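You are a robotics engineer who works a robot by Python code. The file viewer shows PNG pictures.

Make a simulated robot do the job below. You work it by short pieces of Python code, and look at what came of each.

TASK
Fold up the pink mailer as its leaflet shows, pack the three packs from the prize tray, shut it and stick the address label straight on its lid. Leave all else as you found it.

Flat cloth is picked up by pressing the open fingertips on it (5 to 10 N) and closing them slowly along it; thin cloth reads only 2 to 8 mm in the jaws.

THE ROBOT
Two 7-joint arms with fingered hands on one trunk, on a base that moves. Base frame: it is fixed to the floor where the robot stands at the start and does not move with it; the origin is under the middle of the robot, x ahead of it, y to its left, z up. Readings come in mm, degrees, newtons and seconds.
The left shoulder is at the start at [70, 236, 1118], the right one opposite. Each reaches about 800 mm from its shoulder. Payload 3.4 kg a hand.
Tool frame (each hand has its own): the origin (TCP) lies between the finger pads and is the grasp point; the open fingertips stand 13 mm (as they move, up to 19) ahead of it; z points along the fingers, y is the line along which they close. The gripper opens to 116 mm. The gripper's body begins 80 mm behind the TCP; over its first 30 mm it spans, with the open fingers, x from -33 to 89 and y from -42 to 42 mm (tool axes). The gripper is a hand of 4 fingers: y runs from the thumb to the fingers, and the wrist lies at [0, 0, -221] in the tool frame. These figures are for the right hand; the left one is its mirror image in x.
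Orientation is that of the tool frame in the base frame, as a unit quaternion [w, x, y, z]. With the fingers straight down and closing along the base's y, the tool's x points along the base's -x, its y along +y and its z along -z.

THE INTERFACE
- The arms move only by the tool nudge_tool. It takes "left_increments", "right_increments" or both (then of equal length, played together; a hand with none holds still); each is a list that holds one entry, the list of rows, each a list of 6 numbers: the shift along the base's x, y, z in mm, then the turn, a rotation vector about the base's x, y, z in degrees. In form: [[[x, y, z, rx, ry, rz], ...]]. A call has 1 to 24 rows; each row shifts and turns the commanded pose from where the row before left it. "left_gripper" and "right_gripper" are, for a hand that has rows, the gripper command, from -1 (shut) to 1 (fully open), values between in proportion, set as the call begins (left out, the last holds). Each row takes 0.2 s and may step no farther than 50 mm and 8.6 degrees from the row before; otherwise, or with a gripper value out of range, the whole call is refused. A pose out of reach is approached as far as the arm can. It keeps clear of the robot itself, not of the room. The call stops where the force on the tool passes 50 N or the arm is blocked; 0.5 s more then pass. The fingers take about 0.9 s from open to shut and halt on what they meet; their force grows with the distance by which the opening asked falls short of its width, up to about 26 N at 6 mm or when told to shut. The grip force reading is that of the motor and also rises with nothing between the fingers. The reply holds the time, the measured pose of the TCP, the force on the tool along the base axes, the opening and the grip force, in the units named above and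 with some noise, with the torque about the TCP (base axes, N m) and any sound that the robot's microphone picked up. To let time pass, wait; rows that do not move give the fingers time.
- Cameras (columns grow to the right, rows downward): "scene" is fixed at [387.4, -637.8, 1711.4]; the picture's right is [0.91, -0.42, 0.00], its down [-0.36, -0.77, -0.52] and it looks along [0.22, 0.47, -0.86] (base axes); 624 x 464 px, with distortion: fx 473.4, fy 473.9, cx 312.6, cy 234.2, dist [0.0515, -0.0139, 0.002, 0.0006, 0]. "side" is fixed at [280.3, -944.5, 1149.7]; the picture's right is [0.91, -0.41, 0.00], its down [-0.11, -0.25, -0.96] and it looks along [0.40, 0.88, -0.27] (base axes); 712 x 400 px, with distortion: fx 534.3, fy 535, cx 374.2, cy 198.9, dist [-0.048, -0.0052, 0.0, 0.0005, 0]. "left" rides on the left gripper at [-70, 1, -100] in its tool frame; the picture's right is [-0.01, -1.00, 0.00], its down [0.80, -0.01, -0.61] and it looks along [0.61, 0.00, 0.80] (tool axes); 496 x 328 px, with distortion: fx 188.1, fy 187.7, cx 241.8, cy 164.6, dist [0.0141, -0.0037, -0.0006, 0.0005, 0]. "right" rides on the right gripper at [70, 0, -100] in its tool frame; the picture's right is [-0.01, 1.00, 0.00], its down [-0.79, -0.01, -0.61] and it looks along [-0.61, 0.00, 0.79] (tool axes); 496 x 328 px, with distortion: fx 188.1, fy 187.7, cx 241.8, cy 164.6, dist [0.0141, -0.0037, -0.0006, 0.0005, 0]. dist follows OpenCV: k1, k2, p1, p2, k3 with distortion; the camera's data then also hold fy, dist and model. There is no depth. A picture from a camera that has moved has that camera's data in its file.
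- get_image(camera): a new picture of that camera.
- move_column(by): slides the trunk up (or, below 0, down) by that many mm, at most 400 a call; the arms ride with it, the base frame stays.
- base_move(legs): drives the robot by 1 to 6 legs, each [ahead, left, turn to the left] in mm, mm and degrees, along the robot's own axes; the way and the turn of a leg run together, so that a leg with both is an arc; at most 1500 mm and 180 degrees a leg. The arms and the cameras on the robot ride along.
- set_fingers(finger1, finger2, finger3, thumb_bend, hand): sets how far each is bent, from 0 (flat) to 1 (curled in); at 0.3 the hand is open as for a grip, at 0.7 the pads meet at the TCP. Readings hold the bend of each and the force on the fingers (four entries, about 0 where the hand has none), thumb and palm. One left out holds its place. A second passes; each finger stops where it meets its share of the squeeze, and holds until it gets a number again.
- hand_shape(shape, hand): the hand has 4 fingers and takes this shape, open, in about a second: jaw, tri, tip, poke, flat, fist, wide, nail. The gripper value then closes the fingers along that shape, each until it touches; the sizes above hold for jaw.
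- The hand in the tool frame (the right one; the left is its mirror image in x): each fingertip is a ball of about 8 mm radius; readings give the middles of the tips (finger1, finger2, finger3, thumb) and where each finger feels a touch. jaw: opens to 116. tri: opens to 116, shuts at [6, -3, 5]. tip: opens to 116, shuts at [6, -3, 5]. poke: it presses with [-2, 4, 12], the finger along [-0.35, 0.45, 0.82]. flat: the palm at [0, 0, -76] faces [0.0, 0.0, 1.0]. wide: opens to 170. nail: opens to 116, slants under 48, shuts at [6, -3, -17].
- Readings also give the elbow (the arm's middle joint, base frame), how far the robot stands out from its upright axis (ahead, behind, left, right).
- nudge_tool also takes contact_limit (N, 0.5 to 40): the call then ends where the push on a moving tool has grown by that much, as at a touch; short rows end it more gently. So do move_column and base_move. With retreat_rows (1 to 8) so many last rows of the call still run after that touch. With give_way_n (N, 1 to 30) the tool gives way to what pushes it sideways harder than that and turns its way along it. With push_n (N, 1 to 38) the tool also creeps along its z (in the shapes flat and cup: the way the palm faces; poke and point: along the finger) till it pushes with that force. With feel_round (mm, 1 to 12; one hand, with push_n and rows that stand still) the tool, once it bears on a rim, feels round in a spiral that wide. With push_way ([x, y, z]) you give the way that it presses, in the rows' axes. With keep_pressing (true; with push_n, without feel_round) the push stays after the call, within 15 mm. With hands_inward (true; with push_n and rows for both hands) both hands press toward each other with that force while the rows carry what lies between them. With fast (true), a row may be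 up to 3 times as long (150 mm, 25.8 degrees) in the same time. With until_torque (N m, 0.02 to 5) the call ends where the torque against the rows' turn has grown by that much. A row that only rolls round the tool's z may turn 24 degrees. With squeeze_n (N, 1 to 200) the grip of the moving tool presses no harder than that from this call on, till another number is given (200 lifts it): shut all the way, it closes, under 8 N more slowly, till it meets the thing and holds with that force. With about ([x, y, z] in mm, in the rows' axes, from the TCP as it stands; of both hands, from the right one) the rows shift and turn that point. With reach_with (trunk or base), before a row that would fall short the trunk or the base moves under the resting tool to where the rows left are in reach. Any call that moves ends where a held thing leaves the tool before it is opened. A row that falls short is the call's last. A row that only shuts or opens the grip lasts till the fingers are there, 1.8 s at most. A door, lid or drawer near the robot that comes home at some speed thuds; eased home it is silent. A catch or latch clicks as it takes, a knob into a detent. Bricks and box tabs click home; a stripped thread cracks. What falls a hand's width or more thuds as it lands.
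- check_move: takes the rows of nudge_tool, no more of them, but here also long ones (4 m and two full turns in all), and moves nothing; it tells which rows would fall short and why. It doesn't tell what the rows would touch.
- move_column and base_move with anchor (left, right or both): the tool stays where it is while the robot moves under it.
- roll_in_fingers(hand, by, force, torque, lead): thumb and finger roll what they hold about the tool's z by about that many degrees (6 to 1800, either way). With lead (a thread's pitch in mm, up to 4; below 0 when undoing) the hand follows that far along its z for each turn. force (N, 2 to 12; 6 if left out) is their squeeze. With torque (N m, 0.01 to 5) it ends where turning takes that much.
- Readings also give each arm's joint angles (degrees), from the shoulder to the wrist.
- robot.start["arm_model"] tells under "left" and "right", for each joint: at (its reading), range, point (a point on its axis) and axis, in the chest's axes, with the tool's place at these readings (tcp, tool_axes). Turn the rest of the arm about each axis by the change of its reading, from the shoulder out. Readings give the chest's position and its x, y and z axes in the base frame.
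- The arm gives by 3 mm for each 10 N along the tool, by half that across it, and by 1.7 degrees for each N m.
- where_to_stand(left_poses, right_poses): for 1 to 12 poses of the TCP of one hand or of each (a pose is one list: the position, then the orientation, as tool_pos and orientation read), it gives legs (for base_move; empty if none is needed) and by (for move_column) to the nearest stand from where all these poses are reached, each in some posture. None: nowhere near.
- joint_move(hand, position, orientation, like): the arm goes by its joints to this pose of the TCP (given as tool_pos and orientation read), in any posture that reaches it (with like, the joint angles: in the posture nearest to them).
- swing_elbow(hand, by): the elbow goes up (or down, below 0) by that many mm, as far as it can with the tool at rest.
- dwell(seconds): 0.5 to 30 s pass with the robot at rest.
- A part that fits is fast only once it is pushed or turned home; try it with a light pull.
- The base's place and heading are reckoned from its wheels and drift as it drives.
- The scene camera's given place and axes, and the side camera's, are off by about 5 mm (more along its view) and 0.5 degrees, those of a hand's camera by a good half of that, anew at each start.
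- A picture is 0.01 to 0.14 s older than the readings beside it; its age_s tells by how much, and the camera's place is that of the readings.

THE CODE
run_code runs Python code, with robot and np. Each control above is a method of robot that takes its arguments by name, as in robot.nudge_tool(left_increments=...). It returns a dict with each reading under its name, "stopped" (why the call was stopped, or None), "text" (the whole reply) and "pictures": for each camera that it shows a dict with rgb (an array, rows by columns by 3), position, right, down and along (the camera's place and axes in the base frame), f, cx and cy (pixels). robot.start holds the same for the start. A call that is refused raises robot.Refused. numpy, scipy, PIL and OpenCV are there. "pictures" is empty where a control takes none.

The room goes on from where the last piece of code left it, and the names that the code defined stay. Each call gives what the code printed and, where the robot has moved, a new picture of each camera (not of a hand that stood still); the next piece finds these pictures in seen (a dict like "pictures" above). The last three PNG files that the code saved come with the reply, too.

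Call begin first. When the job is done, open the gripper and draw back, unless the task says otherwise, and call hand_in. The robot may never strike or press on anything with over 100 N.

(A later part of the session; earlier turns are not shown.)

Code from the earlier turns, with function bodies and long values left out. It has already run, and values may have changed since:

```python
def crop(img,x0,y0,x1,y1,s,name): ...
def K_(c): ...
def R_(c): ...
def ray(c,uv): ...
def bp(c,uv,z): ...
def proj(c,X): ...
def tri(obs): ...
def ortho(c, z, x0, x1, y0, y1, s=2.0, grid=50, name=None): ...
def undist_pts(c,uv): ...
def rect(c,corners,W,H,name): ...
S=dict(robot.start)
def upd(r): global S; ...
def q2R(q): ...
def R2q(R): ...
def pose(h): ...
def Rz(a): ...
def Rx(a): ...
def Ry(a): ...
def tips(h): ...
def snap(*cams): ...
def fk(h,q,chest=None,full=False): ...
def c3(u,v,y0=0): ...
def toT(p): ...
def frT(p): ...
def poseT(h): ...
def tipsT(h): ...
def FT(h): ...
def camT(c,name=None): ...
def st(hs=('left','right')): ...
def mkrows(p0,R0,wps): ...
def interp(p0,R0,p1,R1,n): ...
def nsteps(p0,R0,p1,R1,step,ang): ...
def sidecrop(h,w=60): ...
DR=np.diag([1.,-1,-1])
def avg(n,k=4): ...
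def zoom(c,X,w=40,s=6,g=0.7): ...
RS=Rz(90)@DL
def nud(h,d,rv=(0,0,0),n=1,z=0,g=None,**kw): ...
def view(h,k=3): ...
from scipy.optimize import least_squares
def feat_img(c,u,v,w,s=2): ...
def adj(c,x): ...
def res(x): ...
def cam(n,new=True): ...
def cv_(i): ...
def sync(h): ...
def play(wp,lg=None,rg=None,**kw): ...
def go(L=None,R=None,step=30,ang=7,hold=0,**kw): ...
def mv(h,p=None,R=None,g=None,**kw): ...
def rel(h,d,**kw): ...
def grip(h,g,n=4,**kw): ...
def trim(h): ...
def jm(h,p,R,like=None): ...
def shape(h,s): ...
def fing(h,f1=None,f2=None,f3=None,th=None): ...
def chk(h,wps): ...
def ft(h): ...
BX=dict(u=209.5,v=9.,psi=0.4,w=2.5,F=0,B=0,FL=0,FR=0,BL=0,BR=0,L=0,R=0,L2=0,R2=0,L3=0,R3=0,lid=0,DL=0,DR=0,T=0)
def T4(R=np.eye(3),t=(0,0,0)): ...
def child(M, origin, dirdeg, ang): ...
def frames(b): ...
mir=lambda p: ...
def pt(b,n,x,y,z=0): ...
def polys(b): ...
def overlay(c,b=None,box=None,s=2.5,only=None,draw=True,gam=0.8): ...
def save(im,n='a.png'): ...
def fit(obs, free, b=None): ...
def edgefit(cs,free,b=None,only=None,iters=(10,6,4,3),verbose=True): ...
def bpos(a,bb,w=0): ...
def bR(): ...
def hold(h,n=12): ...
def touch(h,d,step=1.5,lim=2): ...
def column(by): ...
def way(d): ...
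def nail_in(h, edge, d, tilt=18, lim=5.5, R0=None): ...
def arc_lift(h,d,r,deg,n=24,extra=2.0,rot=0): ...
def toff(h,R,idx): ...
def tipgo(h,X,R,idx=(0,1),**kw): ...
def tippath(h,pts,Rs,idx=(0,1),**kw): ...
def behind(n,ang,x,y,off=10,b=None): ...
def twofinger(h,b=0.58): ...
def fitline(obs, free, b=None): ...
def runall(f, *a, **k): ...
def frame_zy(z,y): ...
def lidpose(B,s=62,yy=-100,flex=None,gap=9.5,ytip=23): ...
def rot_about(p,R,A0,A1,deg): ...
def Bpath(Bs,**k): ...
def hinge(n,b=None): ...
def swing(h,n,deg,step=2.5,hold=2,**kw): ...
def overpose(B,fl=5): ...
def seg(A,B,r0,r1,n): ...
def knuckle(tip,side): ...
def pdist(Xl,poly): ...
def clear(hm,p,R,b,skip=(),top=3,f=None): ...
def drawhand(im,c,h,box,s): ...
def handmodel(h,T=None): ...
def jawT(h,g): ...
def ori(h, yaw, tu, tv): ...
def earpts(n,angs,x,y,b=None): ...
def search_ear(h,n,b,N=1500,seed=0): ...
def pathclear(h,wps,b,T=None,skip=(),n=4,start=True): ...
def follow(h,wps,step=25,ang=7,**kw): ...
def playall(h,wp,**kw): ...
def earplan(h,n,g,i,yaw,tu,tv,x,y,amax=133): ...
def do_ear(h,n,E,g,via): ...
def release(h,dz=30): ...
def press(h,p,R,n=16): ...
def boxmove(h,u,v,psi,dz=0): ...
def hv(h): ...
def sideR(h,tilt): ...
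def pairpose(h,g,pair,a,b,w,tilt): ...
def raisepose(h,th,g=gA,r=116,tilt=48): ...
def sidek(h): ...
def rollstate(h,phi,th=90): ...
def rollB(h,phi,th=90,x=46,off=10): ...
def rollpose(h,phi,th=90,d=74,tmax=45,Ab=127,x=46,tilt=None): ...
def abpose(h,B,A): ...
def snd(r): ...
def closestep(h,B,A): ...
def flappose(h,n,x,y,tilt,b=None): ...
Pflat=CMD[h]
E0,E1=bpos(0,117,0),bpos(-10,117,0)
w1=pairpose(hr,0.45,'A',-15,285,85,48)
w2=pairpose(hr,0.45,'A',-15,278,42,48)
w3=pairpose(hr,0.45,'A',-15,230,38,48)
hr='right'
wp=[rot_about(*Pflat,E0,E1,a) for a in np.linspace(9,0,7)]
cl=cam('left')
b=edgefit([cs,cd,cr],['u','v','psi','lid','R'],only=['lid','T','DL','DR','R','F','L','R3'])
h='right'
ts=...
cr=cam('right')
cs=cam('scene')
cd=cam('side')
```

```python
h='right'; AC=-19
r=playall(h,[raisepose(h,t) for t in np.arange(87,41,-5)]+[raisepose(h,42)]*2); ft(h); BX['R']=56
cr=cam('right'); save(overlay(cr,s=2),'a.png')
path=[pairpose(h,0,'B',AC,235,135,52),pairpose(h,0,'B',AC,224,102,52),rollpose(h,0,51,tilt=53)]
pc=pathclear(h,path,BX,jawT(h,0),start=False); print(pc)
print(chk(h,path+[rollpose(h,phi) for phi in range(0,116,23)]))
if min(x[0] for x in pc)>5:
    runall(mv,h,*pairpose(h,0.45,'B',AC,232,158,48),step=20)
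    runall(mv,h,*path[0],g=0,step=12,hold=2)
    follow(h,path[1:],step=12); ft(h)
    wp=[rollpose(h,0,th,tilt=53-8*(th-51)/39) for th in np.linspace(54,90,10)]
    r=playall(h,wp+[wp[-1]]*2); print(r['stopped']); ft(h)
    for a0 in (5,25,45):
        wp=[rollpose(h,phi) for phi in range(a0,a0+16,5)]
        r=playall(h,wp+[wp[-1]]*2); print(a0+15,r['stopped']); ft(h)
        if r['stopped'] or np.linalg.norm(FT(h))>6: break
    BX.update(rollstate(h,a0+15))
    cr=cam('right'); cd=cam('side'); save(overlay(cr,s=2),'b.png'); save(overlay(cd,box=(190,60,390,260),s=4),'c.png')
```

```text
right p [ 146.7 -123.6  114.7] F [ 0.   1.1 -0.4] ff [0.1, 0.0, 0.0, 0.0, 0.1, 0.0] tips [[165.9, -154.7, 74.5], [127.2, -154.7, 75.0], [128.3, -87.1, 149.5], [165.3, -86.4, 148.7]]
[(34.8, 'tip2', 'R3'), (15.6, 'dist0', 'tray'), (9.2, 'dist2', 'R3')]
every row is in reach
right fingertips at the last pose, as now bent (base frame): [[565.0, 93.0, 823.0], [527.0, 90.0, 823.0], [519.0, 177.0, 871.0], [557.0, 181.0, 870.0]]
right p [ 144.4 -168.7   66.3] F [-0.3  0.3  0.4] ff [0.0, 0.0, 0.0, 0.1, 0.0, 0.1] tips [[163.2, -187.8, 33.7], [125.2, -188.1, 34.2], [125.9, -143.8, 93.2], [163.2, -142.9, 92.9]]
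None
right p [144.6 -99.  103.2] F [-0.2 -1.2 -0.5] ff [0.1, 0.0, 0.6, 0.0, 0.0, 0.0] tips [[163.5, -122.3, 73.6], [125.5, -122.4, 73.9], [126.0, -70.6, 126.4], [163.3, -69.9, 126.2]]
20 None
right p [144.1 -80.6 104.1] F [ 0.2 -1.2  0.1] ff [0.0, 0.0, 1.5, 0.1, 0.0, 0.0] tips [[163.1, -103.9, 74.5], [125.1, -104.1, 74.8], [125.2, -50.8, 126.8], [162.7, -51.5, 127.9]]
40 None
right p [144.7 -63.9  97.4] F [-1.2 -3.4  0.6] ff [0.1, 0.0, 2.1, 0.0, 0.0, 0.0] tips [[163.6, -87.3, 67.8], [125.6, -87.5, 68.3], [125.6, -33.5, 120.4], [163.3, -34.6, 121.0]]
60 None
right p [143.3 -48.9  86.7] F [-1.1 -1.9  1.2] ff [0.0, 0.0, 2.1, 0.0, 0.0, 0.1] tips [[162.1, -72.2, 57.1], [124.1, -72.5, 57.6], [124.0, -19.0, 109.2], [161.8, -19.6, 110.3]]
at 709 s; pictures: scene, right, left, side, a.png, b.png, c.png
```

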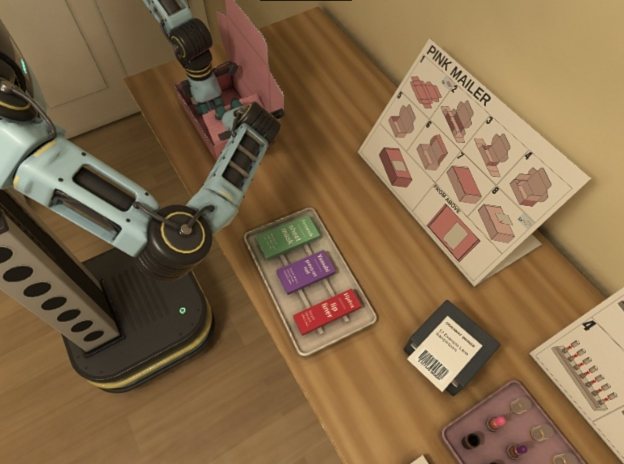

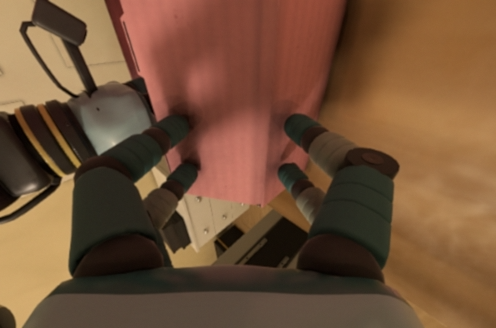

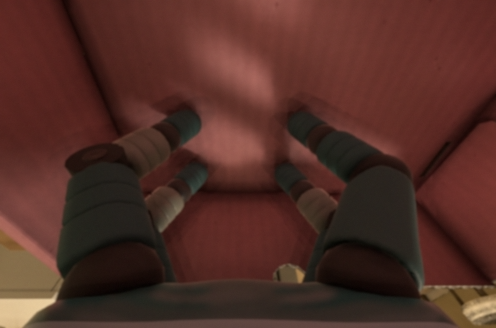

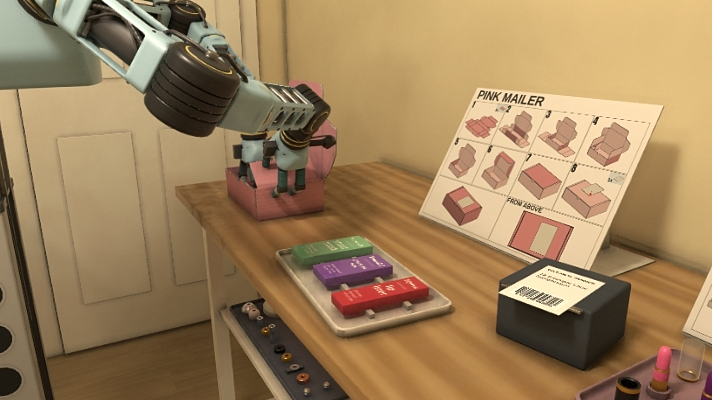

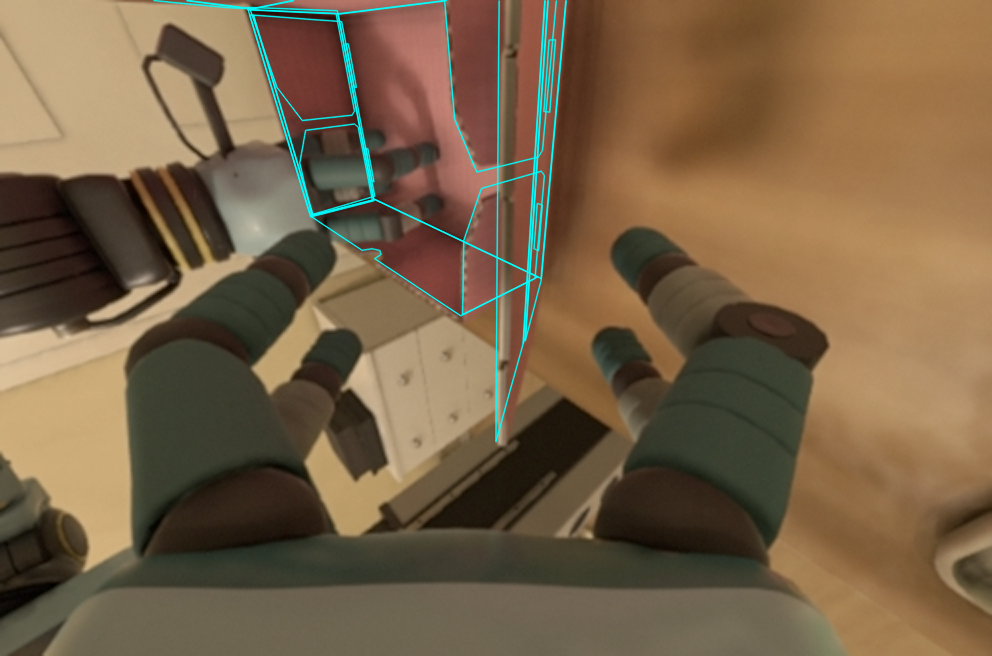

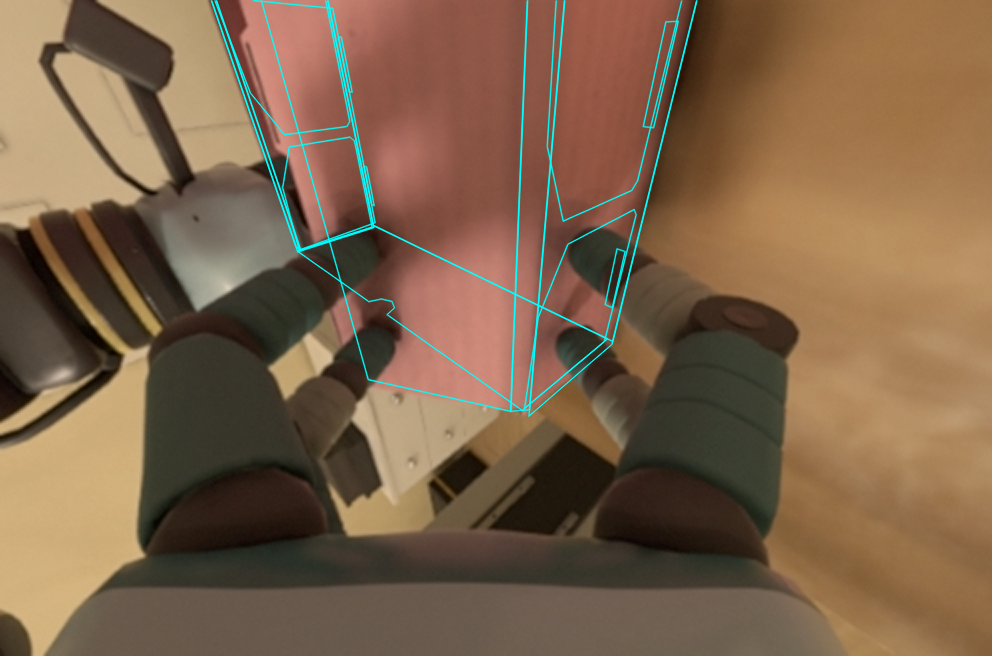

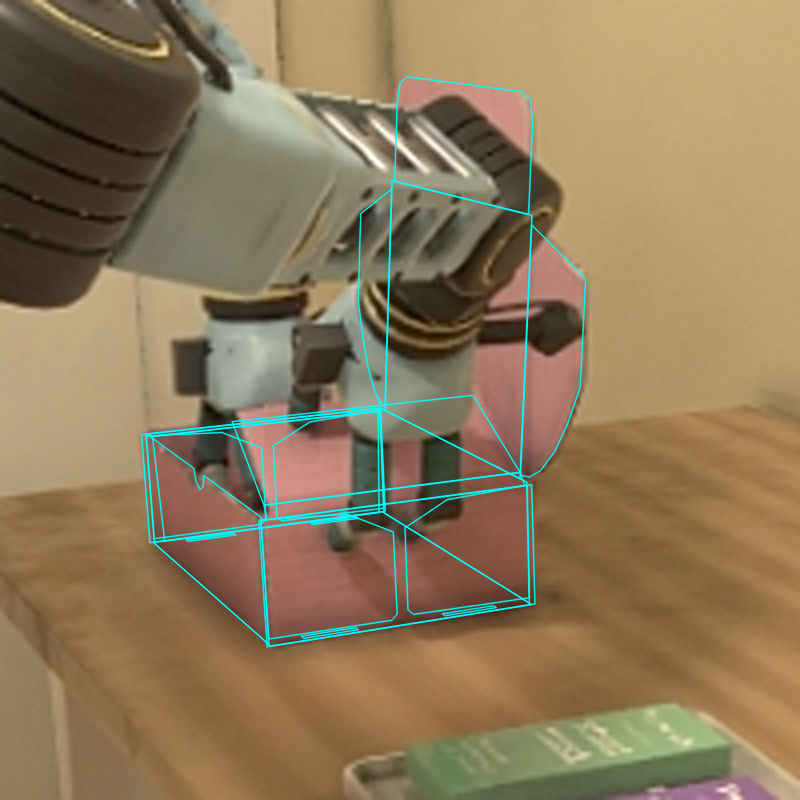

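```python
ft('left'); print(S['left_gripper_width'],S.get('left_still pressing with'))
h='right'
if FT('left')[2]>10:
    for a0 in (65,80,95,110):
        wp=[rollpose(h,phi) for phi in range(a0,min(a0+11,116),5)]
        r=playall(h,wp+[wp[-1]]*2); print(min(a0+10,115),r['stopped']); ft(h)
        if r['stopped'] or np.linalg.norm(FT(h))>8: break
    ft('left'); BX.update(rollstate(h,115))
    cr=cam('right'); cl=cam('left'); save(overlay(cr,s=2),'b.png'); save(overlay(cl,s=2,draw=False),'c.png')
```

```text
left p [136.   86.8  16. ] F [ 0.4 -0.2 20. ] ff [5.5, 4.7, 6.2, 0.1, 3.1, 0.1] tips [[155.4, 117.2, 12.4], [116.7, 117.8, 11.9], [116.2, 55.9, 12.3], [154.0, 52.0, 12.1]]
50.6 20
75 None
right p [144.2 -43.5  80.4] F [-1.  -2.1  2.6] ff [0.1, 0.1, 0.1, 0.0, 2.0, 0.1] tips [[163.1, -70.5, 54.1], [125.1, -70.7, 54.5], [124.9, -11.1, 98.8], [163.2, -11.4, 99.6]]
90 None
right p [144.9 -41.9  71.8] F [-1.1  0.2  2.1] ff [0.1, 0.0, 1.0, 0.1, 1.0, 0.0] tips [[163.7, -72.0, 49.1], [125.7, -72.1, 49.6], [126.1, -8.2, 87.5], [164.4, -8.2, 86.8]]
105 None
right p [145.  -41.3  60.1] F [0.8 0.3 2.4] ff [0.1, 0.0, 1.3, 0.0, 0.5, 0.1] tips [[163.9, -72.4, 38.8], [125.9, -72.5, 39.3], [126.6, -6.1, 72.6], [163.4, -6.2, 74.3]]
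115 None
right p [146.  -40.8  51.2] F [-0.1  1.   1.5] ff [0.0, 0.0, 0.9, 0.0, 1.1, 0.0] tips [[164.9, -71.4, 29.3], [126.9, -71.6, 29.7], [127.3, -7.2, 65.8], [163.8, -6.2, 64.5]]
left p [136.1  87.   16. ] F [ 0.2 -2.9 18.8] ff [5.8, 4.9, 6.0, 0.0, 3.0, 0.0] tips [[155.4, 117.4, 12.4], [116.7, 118.0, 11.9], [116.8, 55.6, 11.8], [154.0, 52.2, 12.1]]
at 714 s; pictures: scene, right, side, b.png, c.png
```

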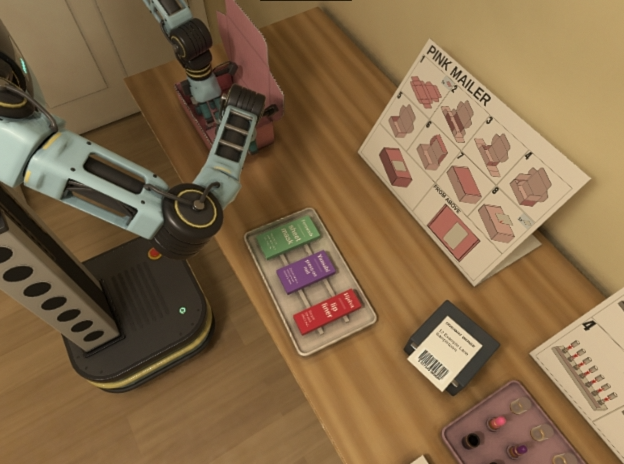

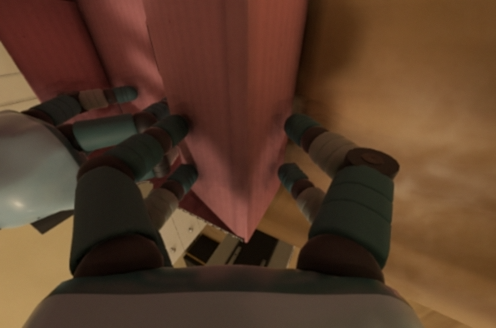

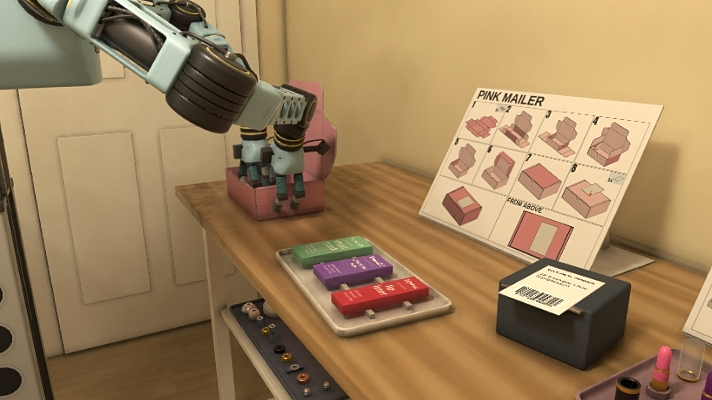

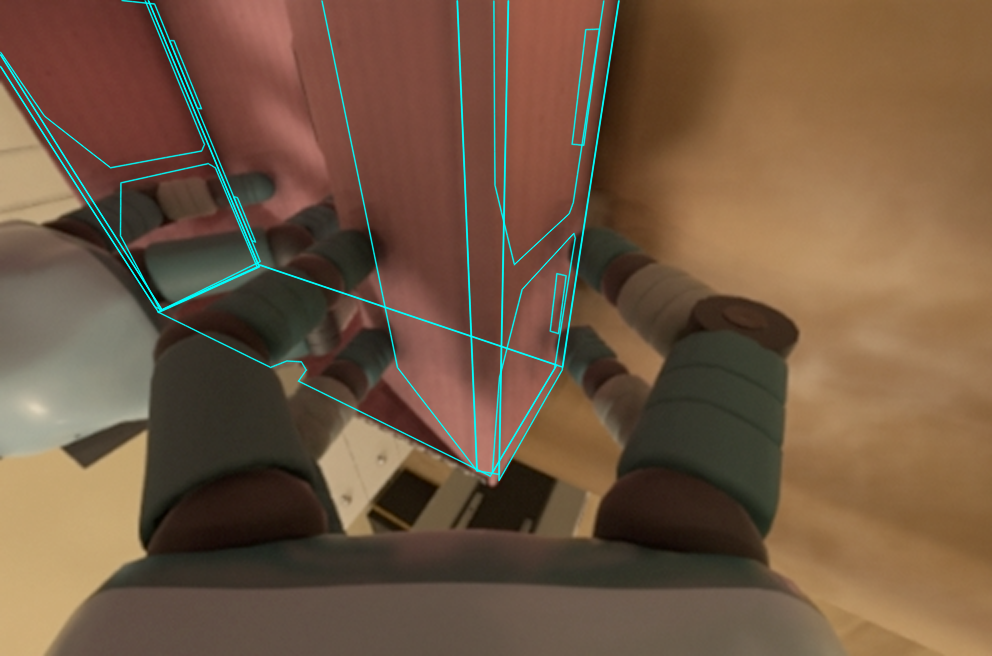

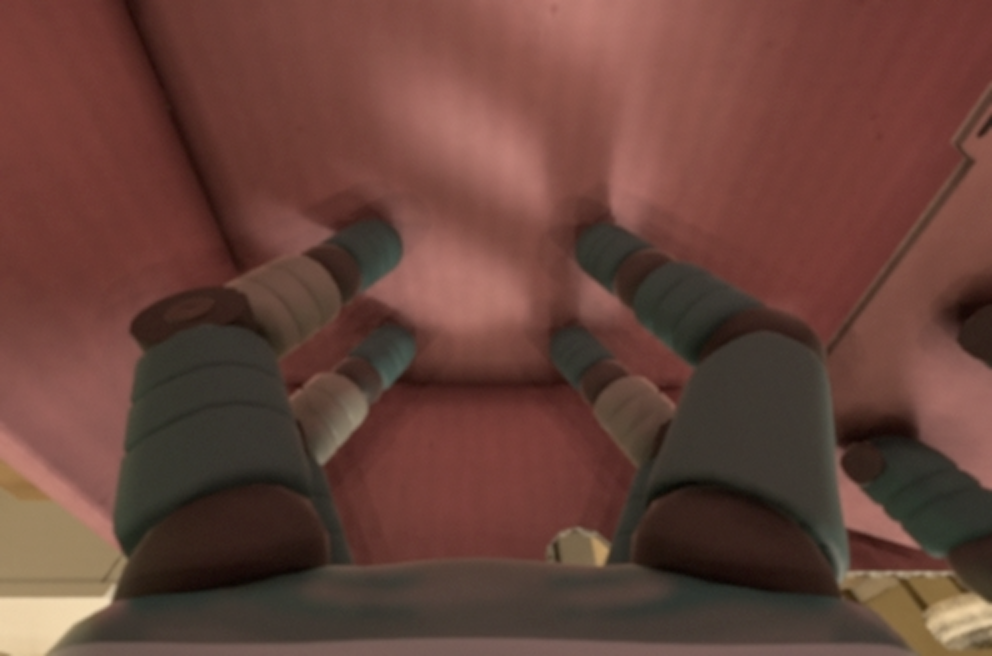

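```python
h='right'
for B in [(63,56),(66,49),(70,43),(75,37),(80,33),(85,30)]:
    r=closestep(h,B,(126,27))
    if max(S[h+'_finger forces'])>8: break
r=mv(h,bpos(AC,-111,29),sideR(h,0),g=-1,squeeze_n=10,step=5,hold=6); print(snd(r)); ft(h)
for n in (14,18,22):
    r=grip(h,-1,n=5,squeeze_n=n)
    print(n,r['stopped'],snd(r),S[h+'_gripper_width'],S[h+'_grasp_force']); ft(h)
ft('left')
cl=cam('left'); cr=cam('right'); BX.update(rollstate(h,180))
save(overlay(cl,s=2,draw=False),'a.png'); save(overlay(cr,s=2),'b.png')
```

```text
(63, 56) -0.08 None [] open 43.8
right p [146.1 -41.9  48.9] F [ 0.3 -3.2  1. ] ff [1.7, 2.2, 1.3, 0.0, 0.7, 0.0] tips [[164.9, -66.9, 33.3], [127.0, -66.0, 33.6], [127.2, -13.7, 57.9], [163.9, -14.1, 56.8]]
(66, 49) -0.17 None [] open 47.9
right p [144.1 -42.   45.1] F [0.7 0.6 3.7] ff [0.0, 0.0, 1.4, 0.0, 0.7, 0.0] tips [[163.1, -69.7, 31.0], [125.1, -69.6, 30.0], [125.3, -12.1, 51.1], [162.2, -10.4, 51.8]]
(70, 43) -0.27 None [] open 35.9
right p [143.5 -43.6  41.2] F [ 0.9 -2.7 -0.7] ff [2.5, 2.8, 2.0, 0.1, 0.8, 0.0] tips [[162.2, -66.1, 31.3], [124.8, -65.8, 30.9], [124.5, -19.8, 44.5], [161.9, -18.6, 44.1]]
(75, 37) -0.38 None [] open 34.2
right p [142.8 -46.2  39.4] F [-0.3 -0.9  1.7] ff [0.8, 1.2, 1.5, 0.1, 0.0, 0.1] tips [[162.2, -67.4, 31.3], [124.4, -67.3, 31.3], [124.0, -24.3, 39.5], [160.8, -21.8, 40.6]]
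  STOP: stopped in row 3 (right hand): the held thing left the tool; the commanded pose is now the measured one
(80, 33) -0.48 stopped in row 3 (right hand): the held thing left the tool; the commanded pose is now the measured one [] open 32.1
right p [142.6 -47.   36.5] F [-0.2  0.9  0.5] ff [0.0, 0.1, 0.0, 0.0, 1.1, 0.0] tips [[162.2, -69.9, 28.5], [123.7, -70.4, 28.4], [123.8, -22.0, 35.5], [161.3, -22.9, 34.4]]
(85, 30) -0.57 None [] open 25.3
right p [143.8 -51.6  35.9] F [-3.2 -0.1  1.6] ff [1.0, 1.3, 2.0, 0.0, 1.3, 0.0] tips [[162.6, -67.2, 31.2], [124.8, -66.6, 31.8], [124.5, -33.5, 34.1], [163.3, -32.8, 33.3]]
[]
right p [145.3 -52.6  32. ] F [1.5 7.5 9.6] ff [5.3, 5.8, 10.0, 0.0, 10.9, 0.0] tips [[163.7, -67.4, 29.1], [125.8, -66.3, 28.9], [126.0, -34.6, 28.9], [164.1, -34.8, 29.0]]
14 None [] 23.6 14.3
right p [145.3 -52.8  32. ] F [1.4 7.3 8.9] ff [8.7, 9.2, 12.9, 0.0, 14.2, 0.1] tips [[164.2, -65.4, 28.9], [126.4, -65.6, 28.6], [126.0, -34.8, 28.9], [164.1, -35.0, 29.0]]
18 None [] 18.7 18.0
right p [145.  -54.8  31.2] F [ 0.3 -0.4  4. ] ff [10.0, 11.3, 11.3, 0.0, 9.6, 0.0] tips [[164.4, -63.5, 31.1], [125.9, -63.3, 30.0], [125.7, -44.0, 29.7], [163.8, -42.0, 29.1]]
22 None [] 18.7 22.3
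right p [145.  -54.8  31.1] F [1.1 0.3 4.3] ff [13.7, 14.4, 14.3, 0.0, 13.9, 0.0] tips [[164.0, -63.0, 30.0], [125.5, -62.9, 30.2], [125.6, -44.0, 30.3], [164.3, -43.6, 28.8]]
left p [135.9  86.   15.3] F [ 0.2 -1.6 19.8] ff [5.3, 5.6, 5.8, 0.1, 3.0, 0.0] tips [[155.2, 116.4, 11.7], [116.8, 117.9, 11.1], [117.5, 53.9, 11.7], [153.7, 50.3, 11.7]]
at 727 s; pictures: scene, right, side, a.png, b.png
```

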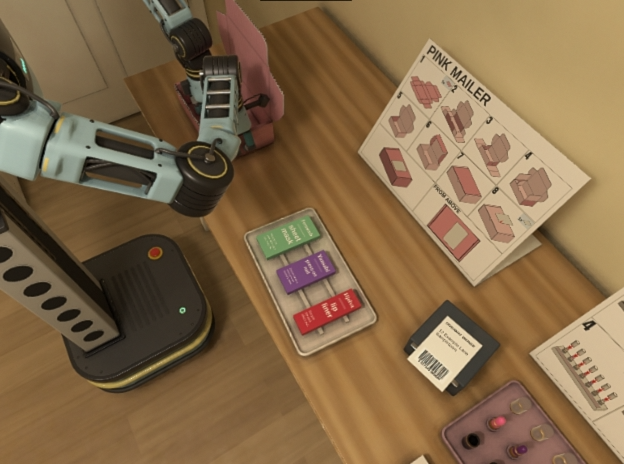

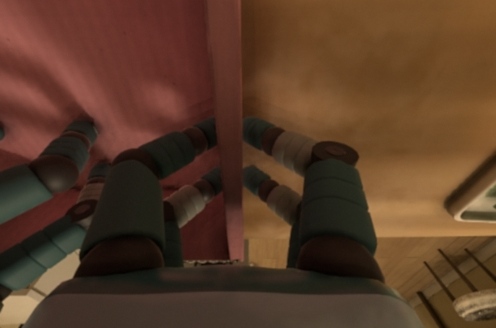

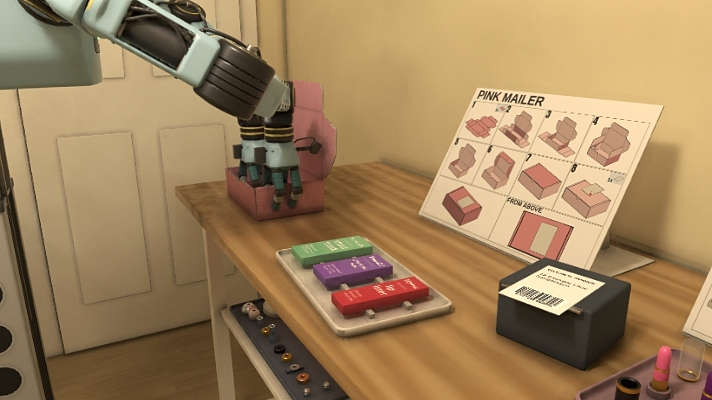

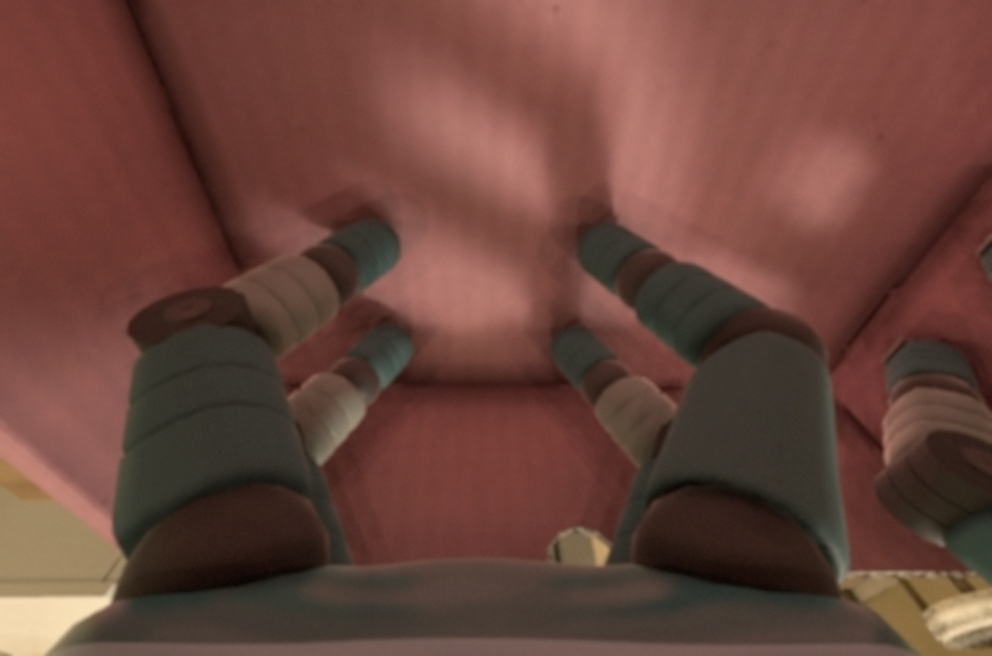

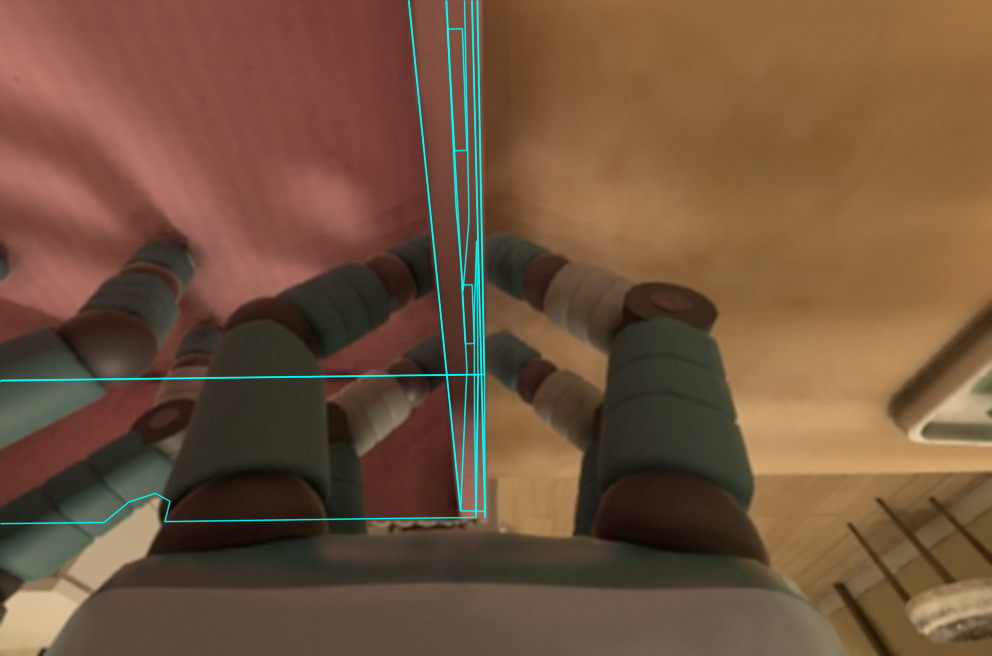

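```python
h='right'
r=grip(h,0,n=4,squeeze_n=200); print(r['stopped'],snd(r)); ft(h)
r=runall(mv,h,bpos(AC-5,-111,105),sideR(h,0),step=15,hold=2); print(snd(r)); trim(h)
release('left',30)
runall(mv,'left',bpos(-35,45,110),sideR('left',0),step=15,g=0)
go(L=(bpos(-40,140,170),sideR('left',0)),R=(bpos(-40,-130,170),sideR('right',0)),step=20,hold=2); st()
BX.update(R=90,R2=90,R3=90,FR=90,BR=90,B=90,F=90)
cs=avg('scene'); cd=avg('side'); cr=cam('right'); cl=cam('left')
b=edgefit([cs,cd,cr,cl],['u','v','psi','lid','DR','DL'],only=['lid','T','DL','DR','R','F','L'])
save(overlay(cl,s=2,draw=False),'a.png'); save(overlay(cr,s=2,draw=False),'b.png'); save(overlay(cs,b,box=(130,0,330,220),s=4),'c.png')
```

```text
>> heard: click, click, click, click
None ['heard: click, click, click, click']
right p [145.  -54.7  31.1] F [-0.4 -0.2  0. ] ff [0.0, 0.1, 0.1, 0.1, 0.1, 0.0] tips [[164.7, -90.9, 26.6], [125.4, -91.1, 25.7], [126.3, -17.5, 25.6], [164.2, -18.0, 25.8]]
[]
trim right [ 0.5 -2.5  0.1] [-0.1 -0.2  0.1]
  off by left [ 0.6  0.7 -5.8]
trim left [ 0.6  0.7 -5.9] [-0.1  0.1 -0.1]
left p [120.9 196.  168.2] z [-0.0, 0.0, -1.0] y [-0.0, 1.0, 0.0] F [-0.  -0.1  0.7] w 57.7 ff [0.1, 0.0, 0.0, 0.1, 0.0, 0.1] 
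   q [107.5, 46.3, -119.6, 117.1, -86.6, 69.7, -22.9] elb [-17.3 446.5 494.8]
right p [122.  -73.5 169. ] z [-0.01, -0.0, -1.0] y [-0.0, -1.0, 0.0] F [ 1.4  0.1 -0.2] w 57.6 ff [0.1, 0.1, 0.0, 0.0, 0.0, 0.1] 
   q [64.5, 37.1, -72.4, 112.2, -108.0, 98.9, -19.2] elb [  -6.5 -348.2  355.4]
edgefit 309 {'u': 162.7, 'v': 54.9, 'psi': 0.1, 'lid': -4.5, 'DR': -3.5, 'DL': 0.2} med 0.4
at 738 s; pictures: scene, right, left, side, a.png, b.png, c.png
```

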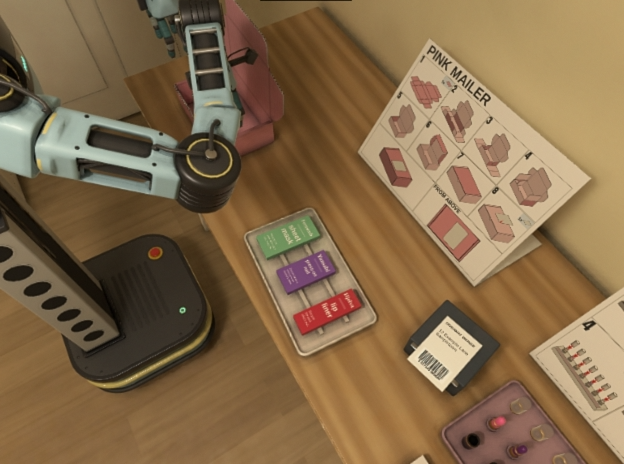

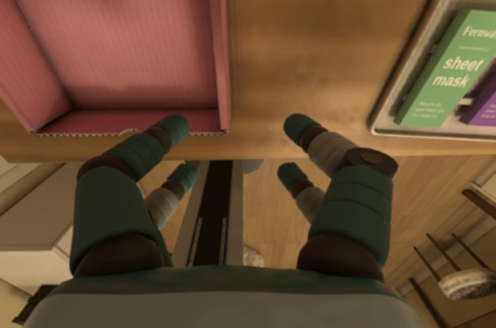

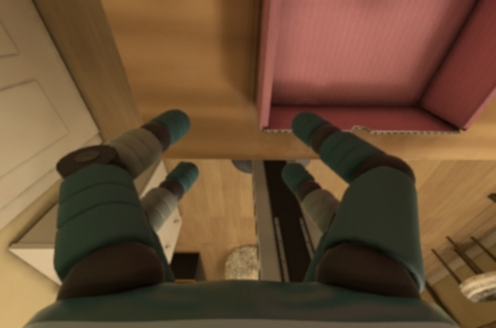

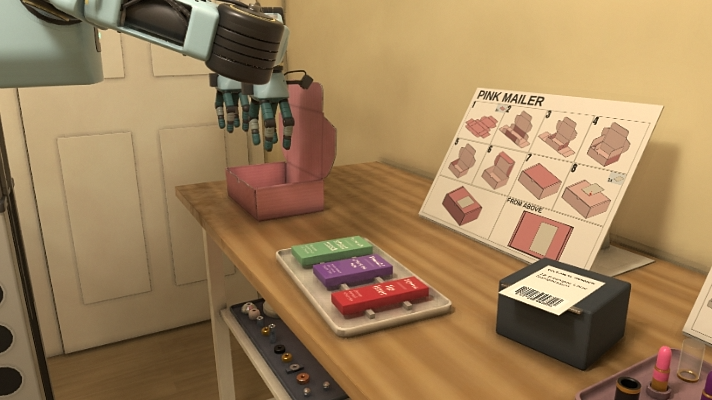

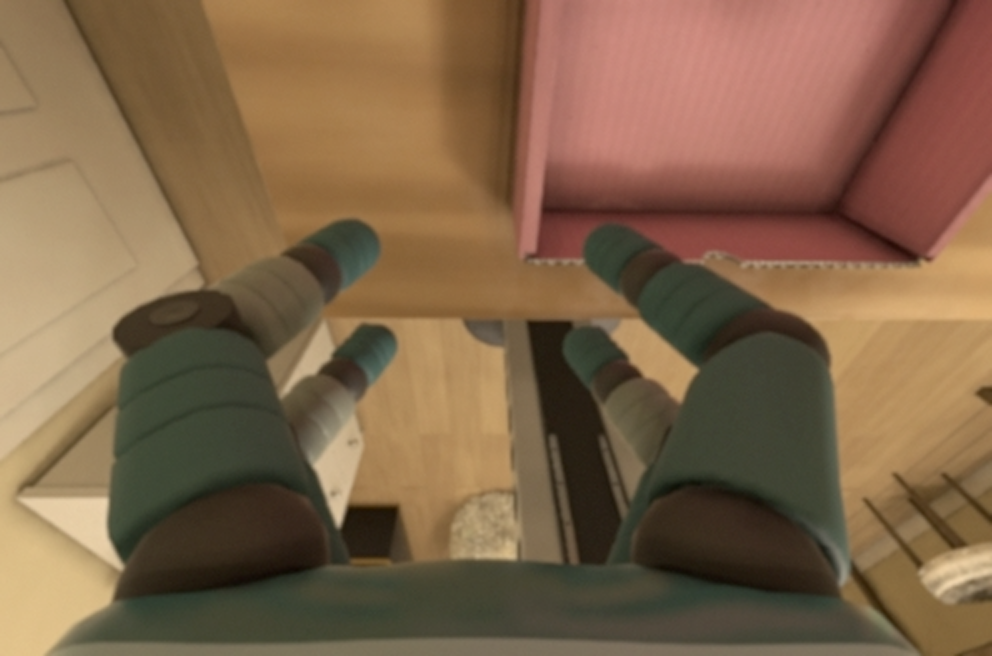

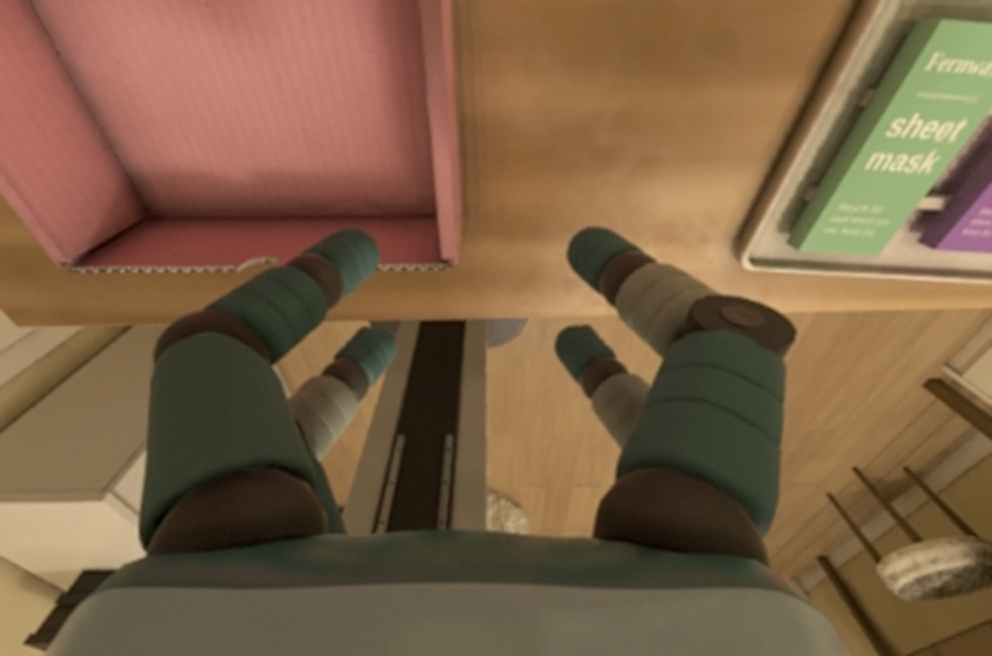

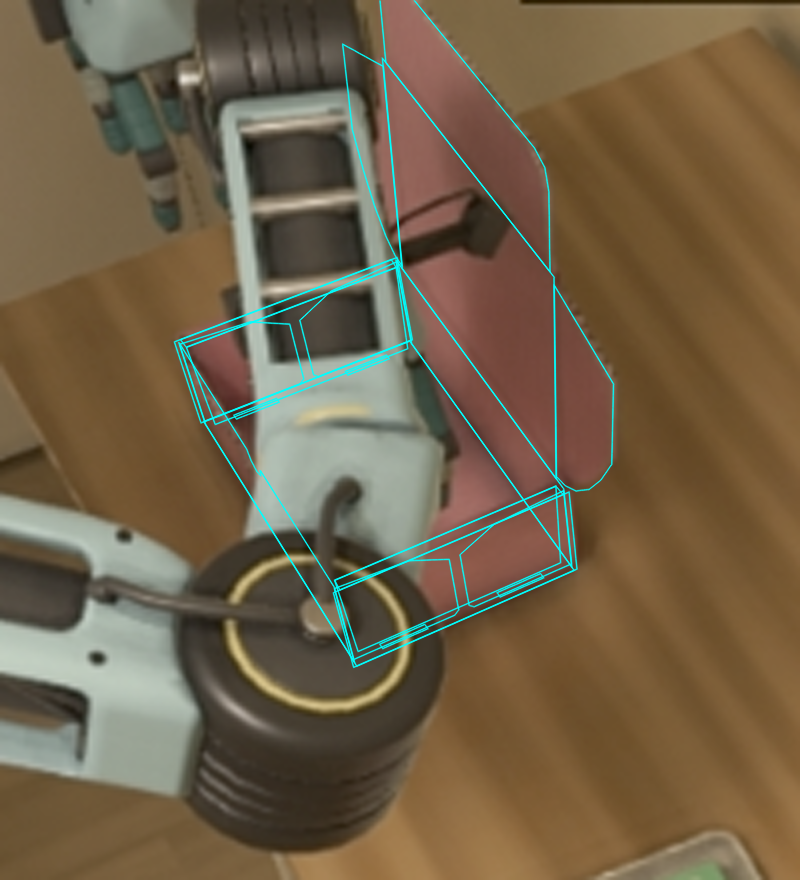

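```python
BX.update(u=162.7,v=55.1,psi=0.0,lid=-4.5,DR=-3.5,DL=0)
h='right'
P1=(np.array([150,-330,150.]),DR); P2=(np.array([150,-490,150.]),DR)
print(chk(h,[(np.array([125,-200,170.]),DR),P1,P2]))
cs0=avg('scene'); cd0=avg('side')
follow(h,[(np.array([125,-200,170.]),DR)]); runall(mv,h,*P1,hold=2); c1=avg('right',3)
runall(mv,h,*P2,hold=2); c2=avg('right',3); st(h)
for i,c in enumerate((cs0,c1,c2)): ortho(c,32,20,260,-600,-240,s=2.6,name='abc'[i]+'.png')
```

```text
every row is in reach
right fingertips at the last pose, as now bent (base frame): [[613.0, -347.0, 945.0], [575.0, -351.0, 945.0], [568.0, -278.0, 945.0], [606.0, -275.0, 945.0]]
right p [ 151.  -490.9  147.8] z [-0.01, 0.0, -1.0] y [-0.0, -1.0, -0.0] F [-0.3 -0.2  0.1] w 57.6 ff [0.1, 0.0, 0.0, 0.0, 0.0, 0.1] 
   q [55.7, 79.1, -63.1, 81.9, -95.1, 82.5, -88.3] elb [-151.4 -467.1  411.7]
at 744 s; pictures: scene, right, side, a.png, b.png, c.png
```

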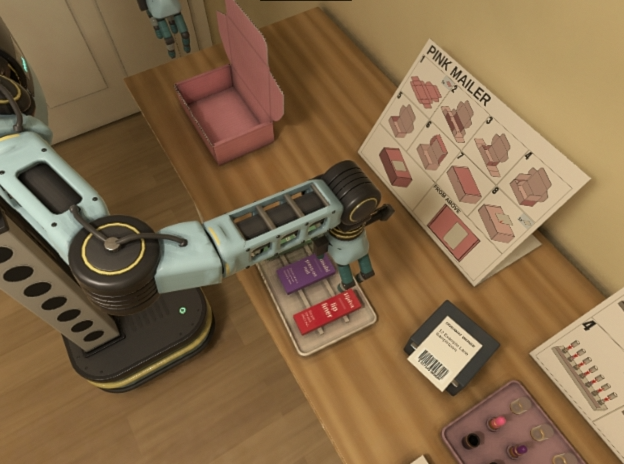

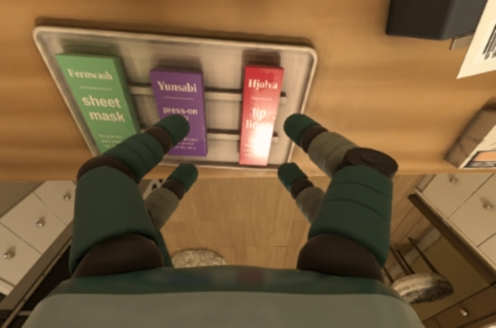

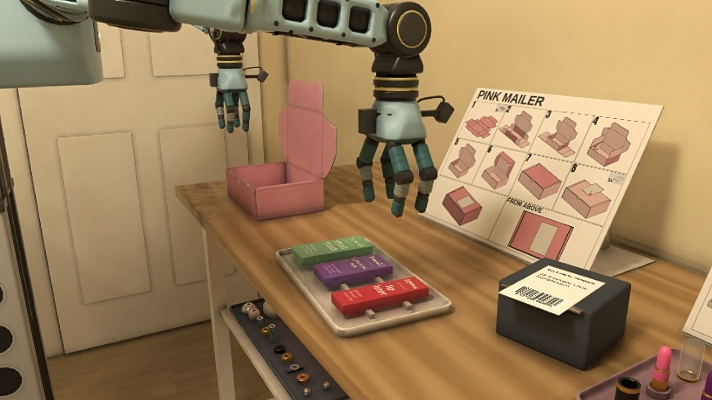

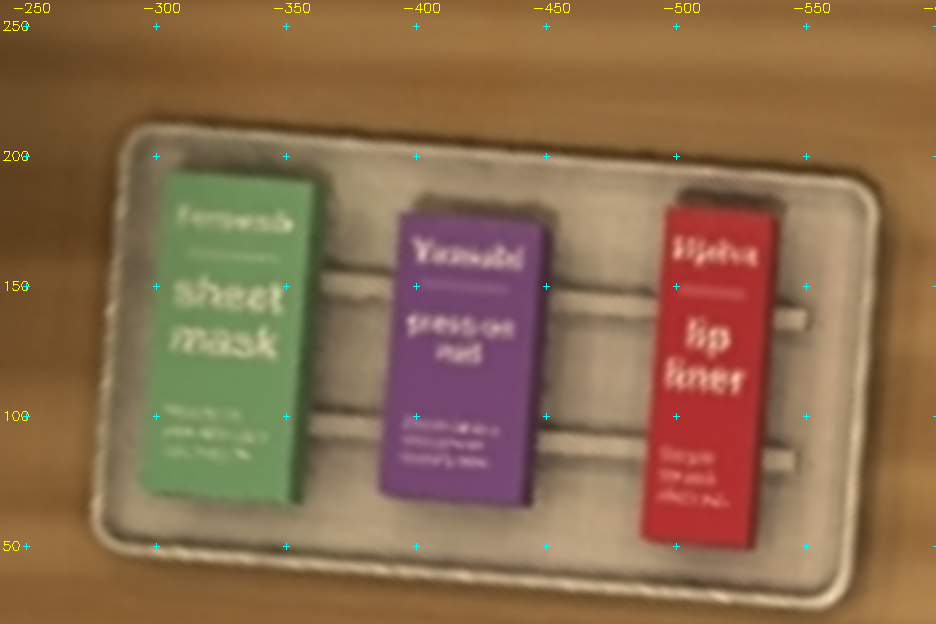

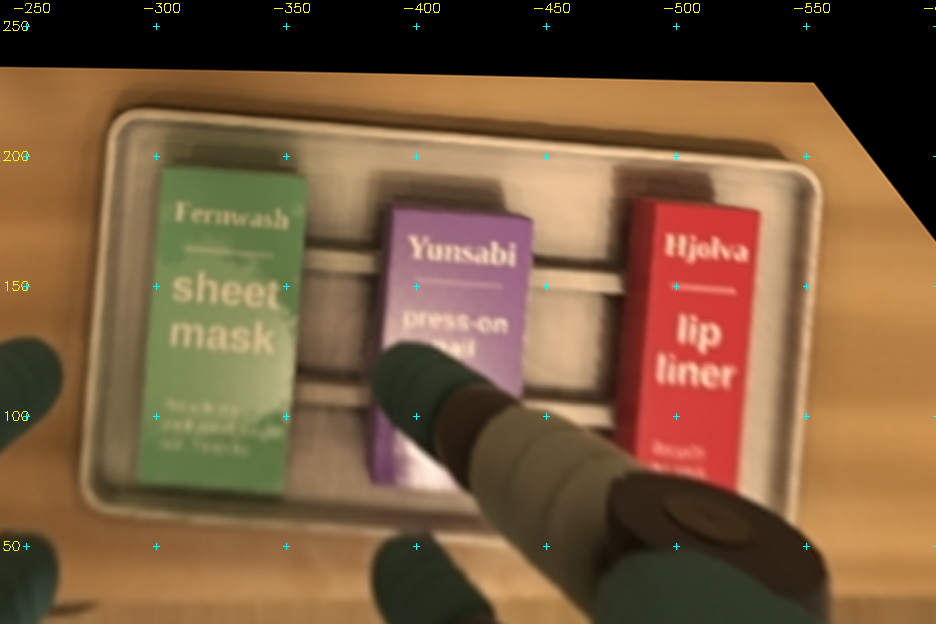

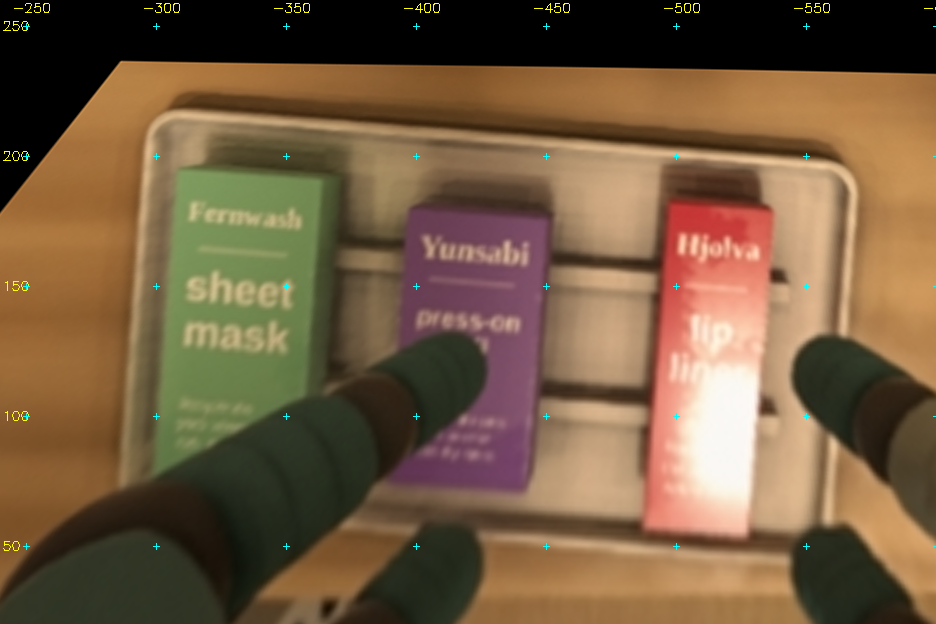

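```python
def o2uv(c,px,z=32,u1=260,v1=-240,s=2.6): return proj(c,np.array([u1-px[1]/s,v1-px[0]/s,z]))
obs={'green':{'TL':[(c1,(162,167)),(c2,(178,168)),(cs0,(167,173))],'TR':[(c1,(307,176)),(c2,(325,177)),(cs0,(315,183))],'BL':[(c1,(135,482)),(cs0,(140,490))],'BR':[(c1,(283,493)),(cs0,(290,502))]},
'purple':{'TL':[(c1,(393,208)),(c2,(409,210)),(cs0,(399,213))],'TR':[(c1,(533,219)),(c2,(551,219)),(cs0,(541,223))],'BL':[(cs0,(379,494))],'BR':[(c2,(528,491)),(cs0,(521,505))]},
'red':{'TL':[(c1,(656,203)),(c2,(668,204)),(cs0,(666,207))],'TR':[(c1,(761,210)),(c2,(773,211)),(cs0,(770,213))],'BL':[(c2,(643,531)),(cs0,(641,540))],'BR':[(c2,(748,538)),(cs0,(747,548))]}}
SG={'TL':(1,1),'TR':(1,-1),'BL':(-1,1),'BR':(-1,-1)}
PK={}
for n,o in obs.items():
    def res(x):
        out=[]
        for k,l in o.items():
            X=np.r_[x[:2],x[2]]+Rz(x[3])@np.array([SG[k][0]*x[4]/2,SG[k][1]*x[5]/2,0])
            for c,px in l: out+=list(proj(c,X)-o2uv(c,px))
        return out
    s_=least_squares(res,[120,-400,25,-4,120,55]); PK[n]=s_.x; print(n,s_.x.round(1),np.abs(s_.fun).max().round(2))
# bottom edge of red seen from c1 (left face) and green from c2 (right face)
for n,c,px,k in (('red',c1,(636,199),'TL'),('green',c2,(340,173),'TR'),('purple',c1,(388,204),'TL')):
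    x=PK[n]; X=np.r_[x[:2],0]+Rz(x[3])@np.array([SG[k][0]*x[4]/2,SG[k][1]*x[5]/2,0])
    s_=least_squares(lambda z:proj(c,X+[0,0,z[0]])-o2uv(c,px),[10]); print(n,'bottom w',s_.x)
print(tri([(c1,o2uv(c1,(112,125))),(c2,o2uv(c2,(152,127))),(cs0,o2uv(cs0,(125,138)))]))
crop(cd0['rgb'],260,220,470,345,4.5,'a.png')
```

```text
green [ 130.7 -325.3   24.5   -4.7  124.6   58. ] 1.01
purple [ 122.6 -416.8   25.4   -4.6  108.    56. ] 1.83
red [ 115.5 -511.8   28.    -4.2  128.6   41.2] 1.1
red bottom w [15.4]
green bottom w [12.1]
purple bottom w [15.8]
(array([ 211.5, -278.9,   13.1]), [0.3, 2.1, 2.1])
at 744 s; pictures: a.png
```

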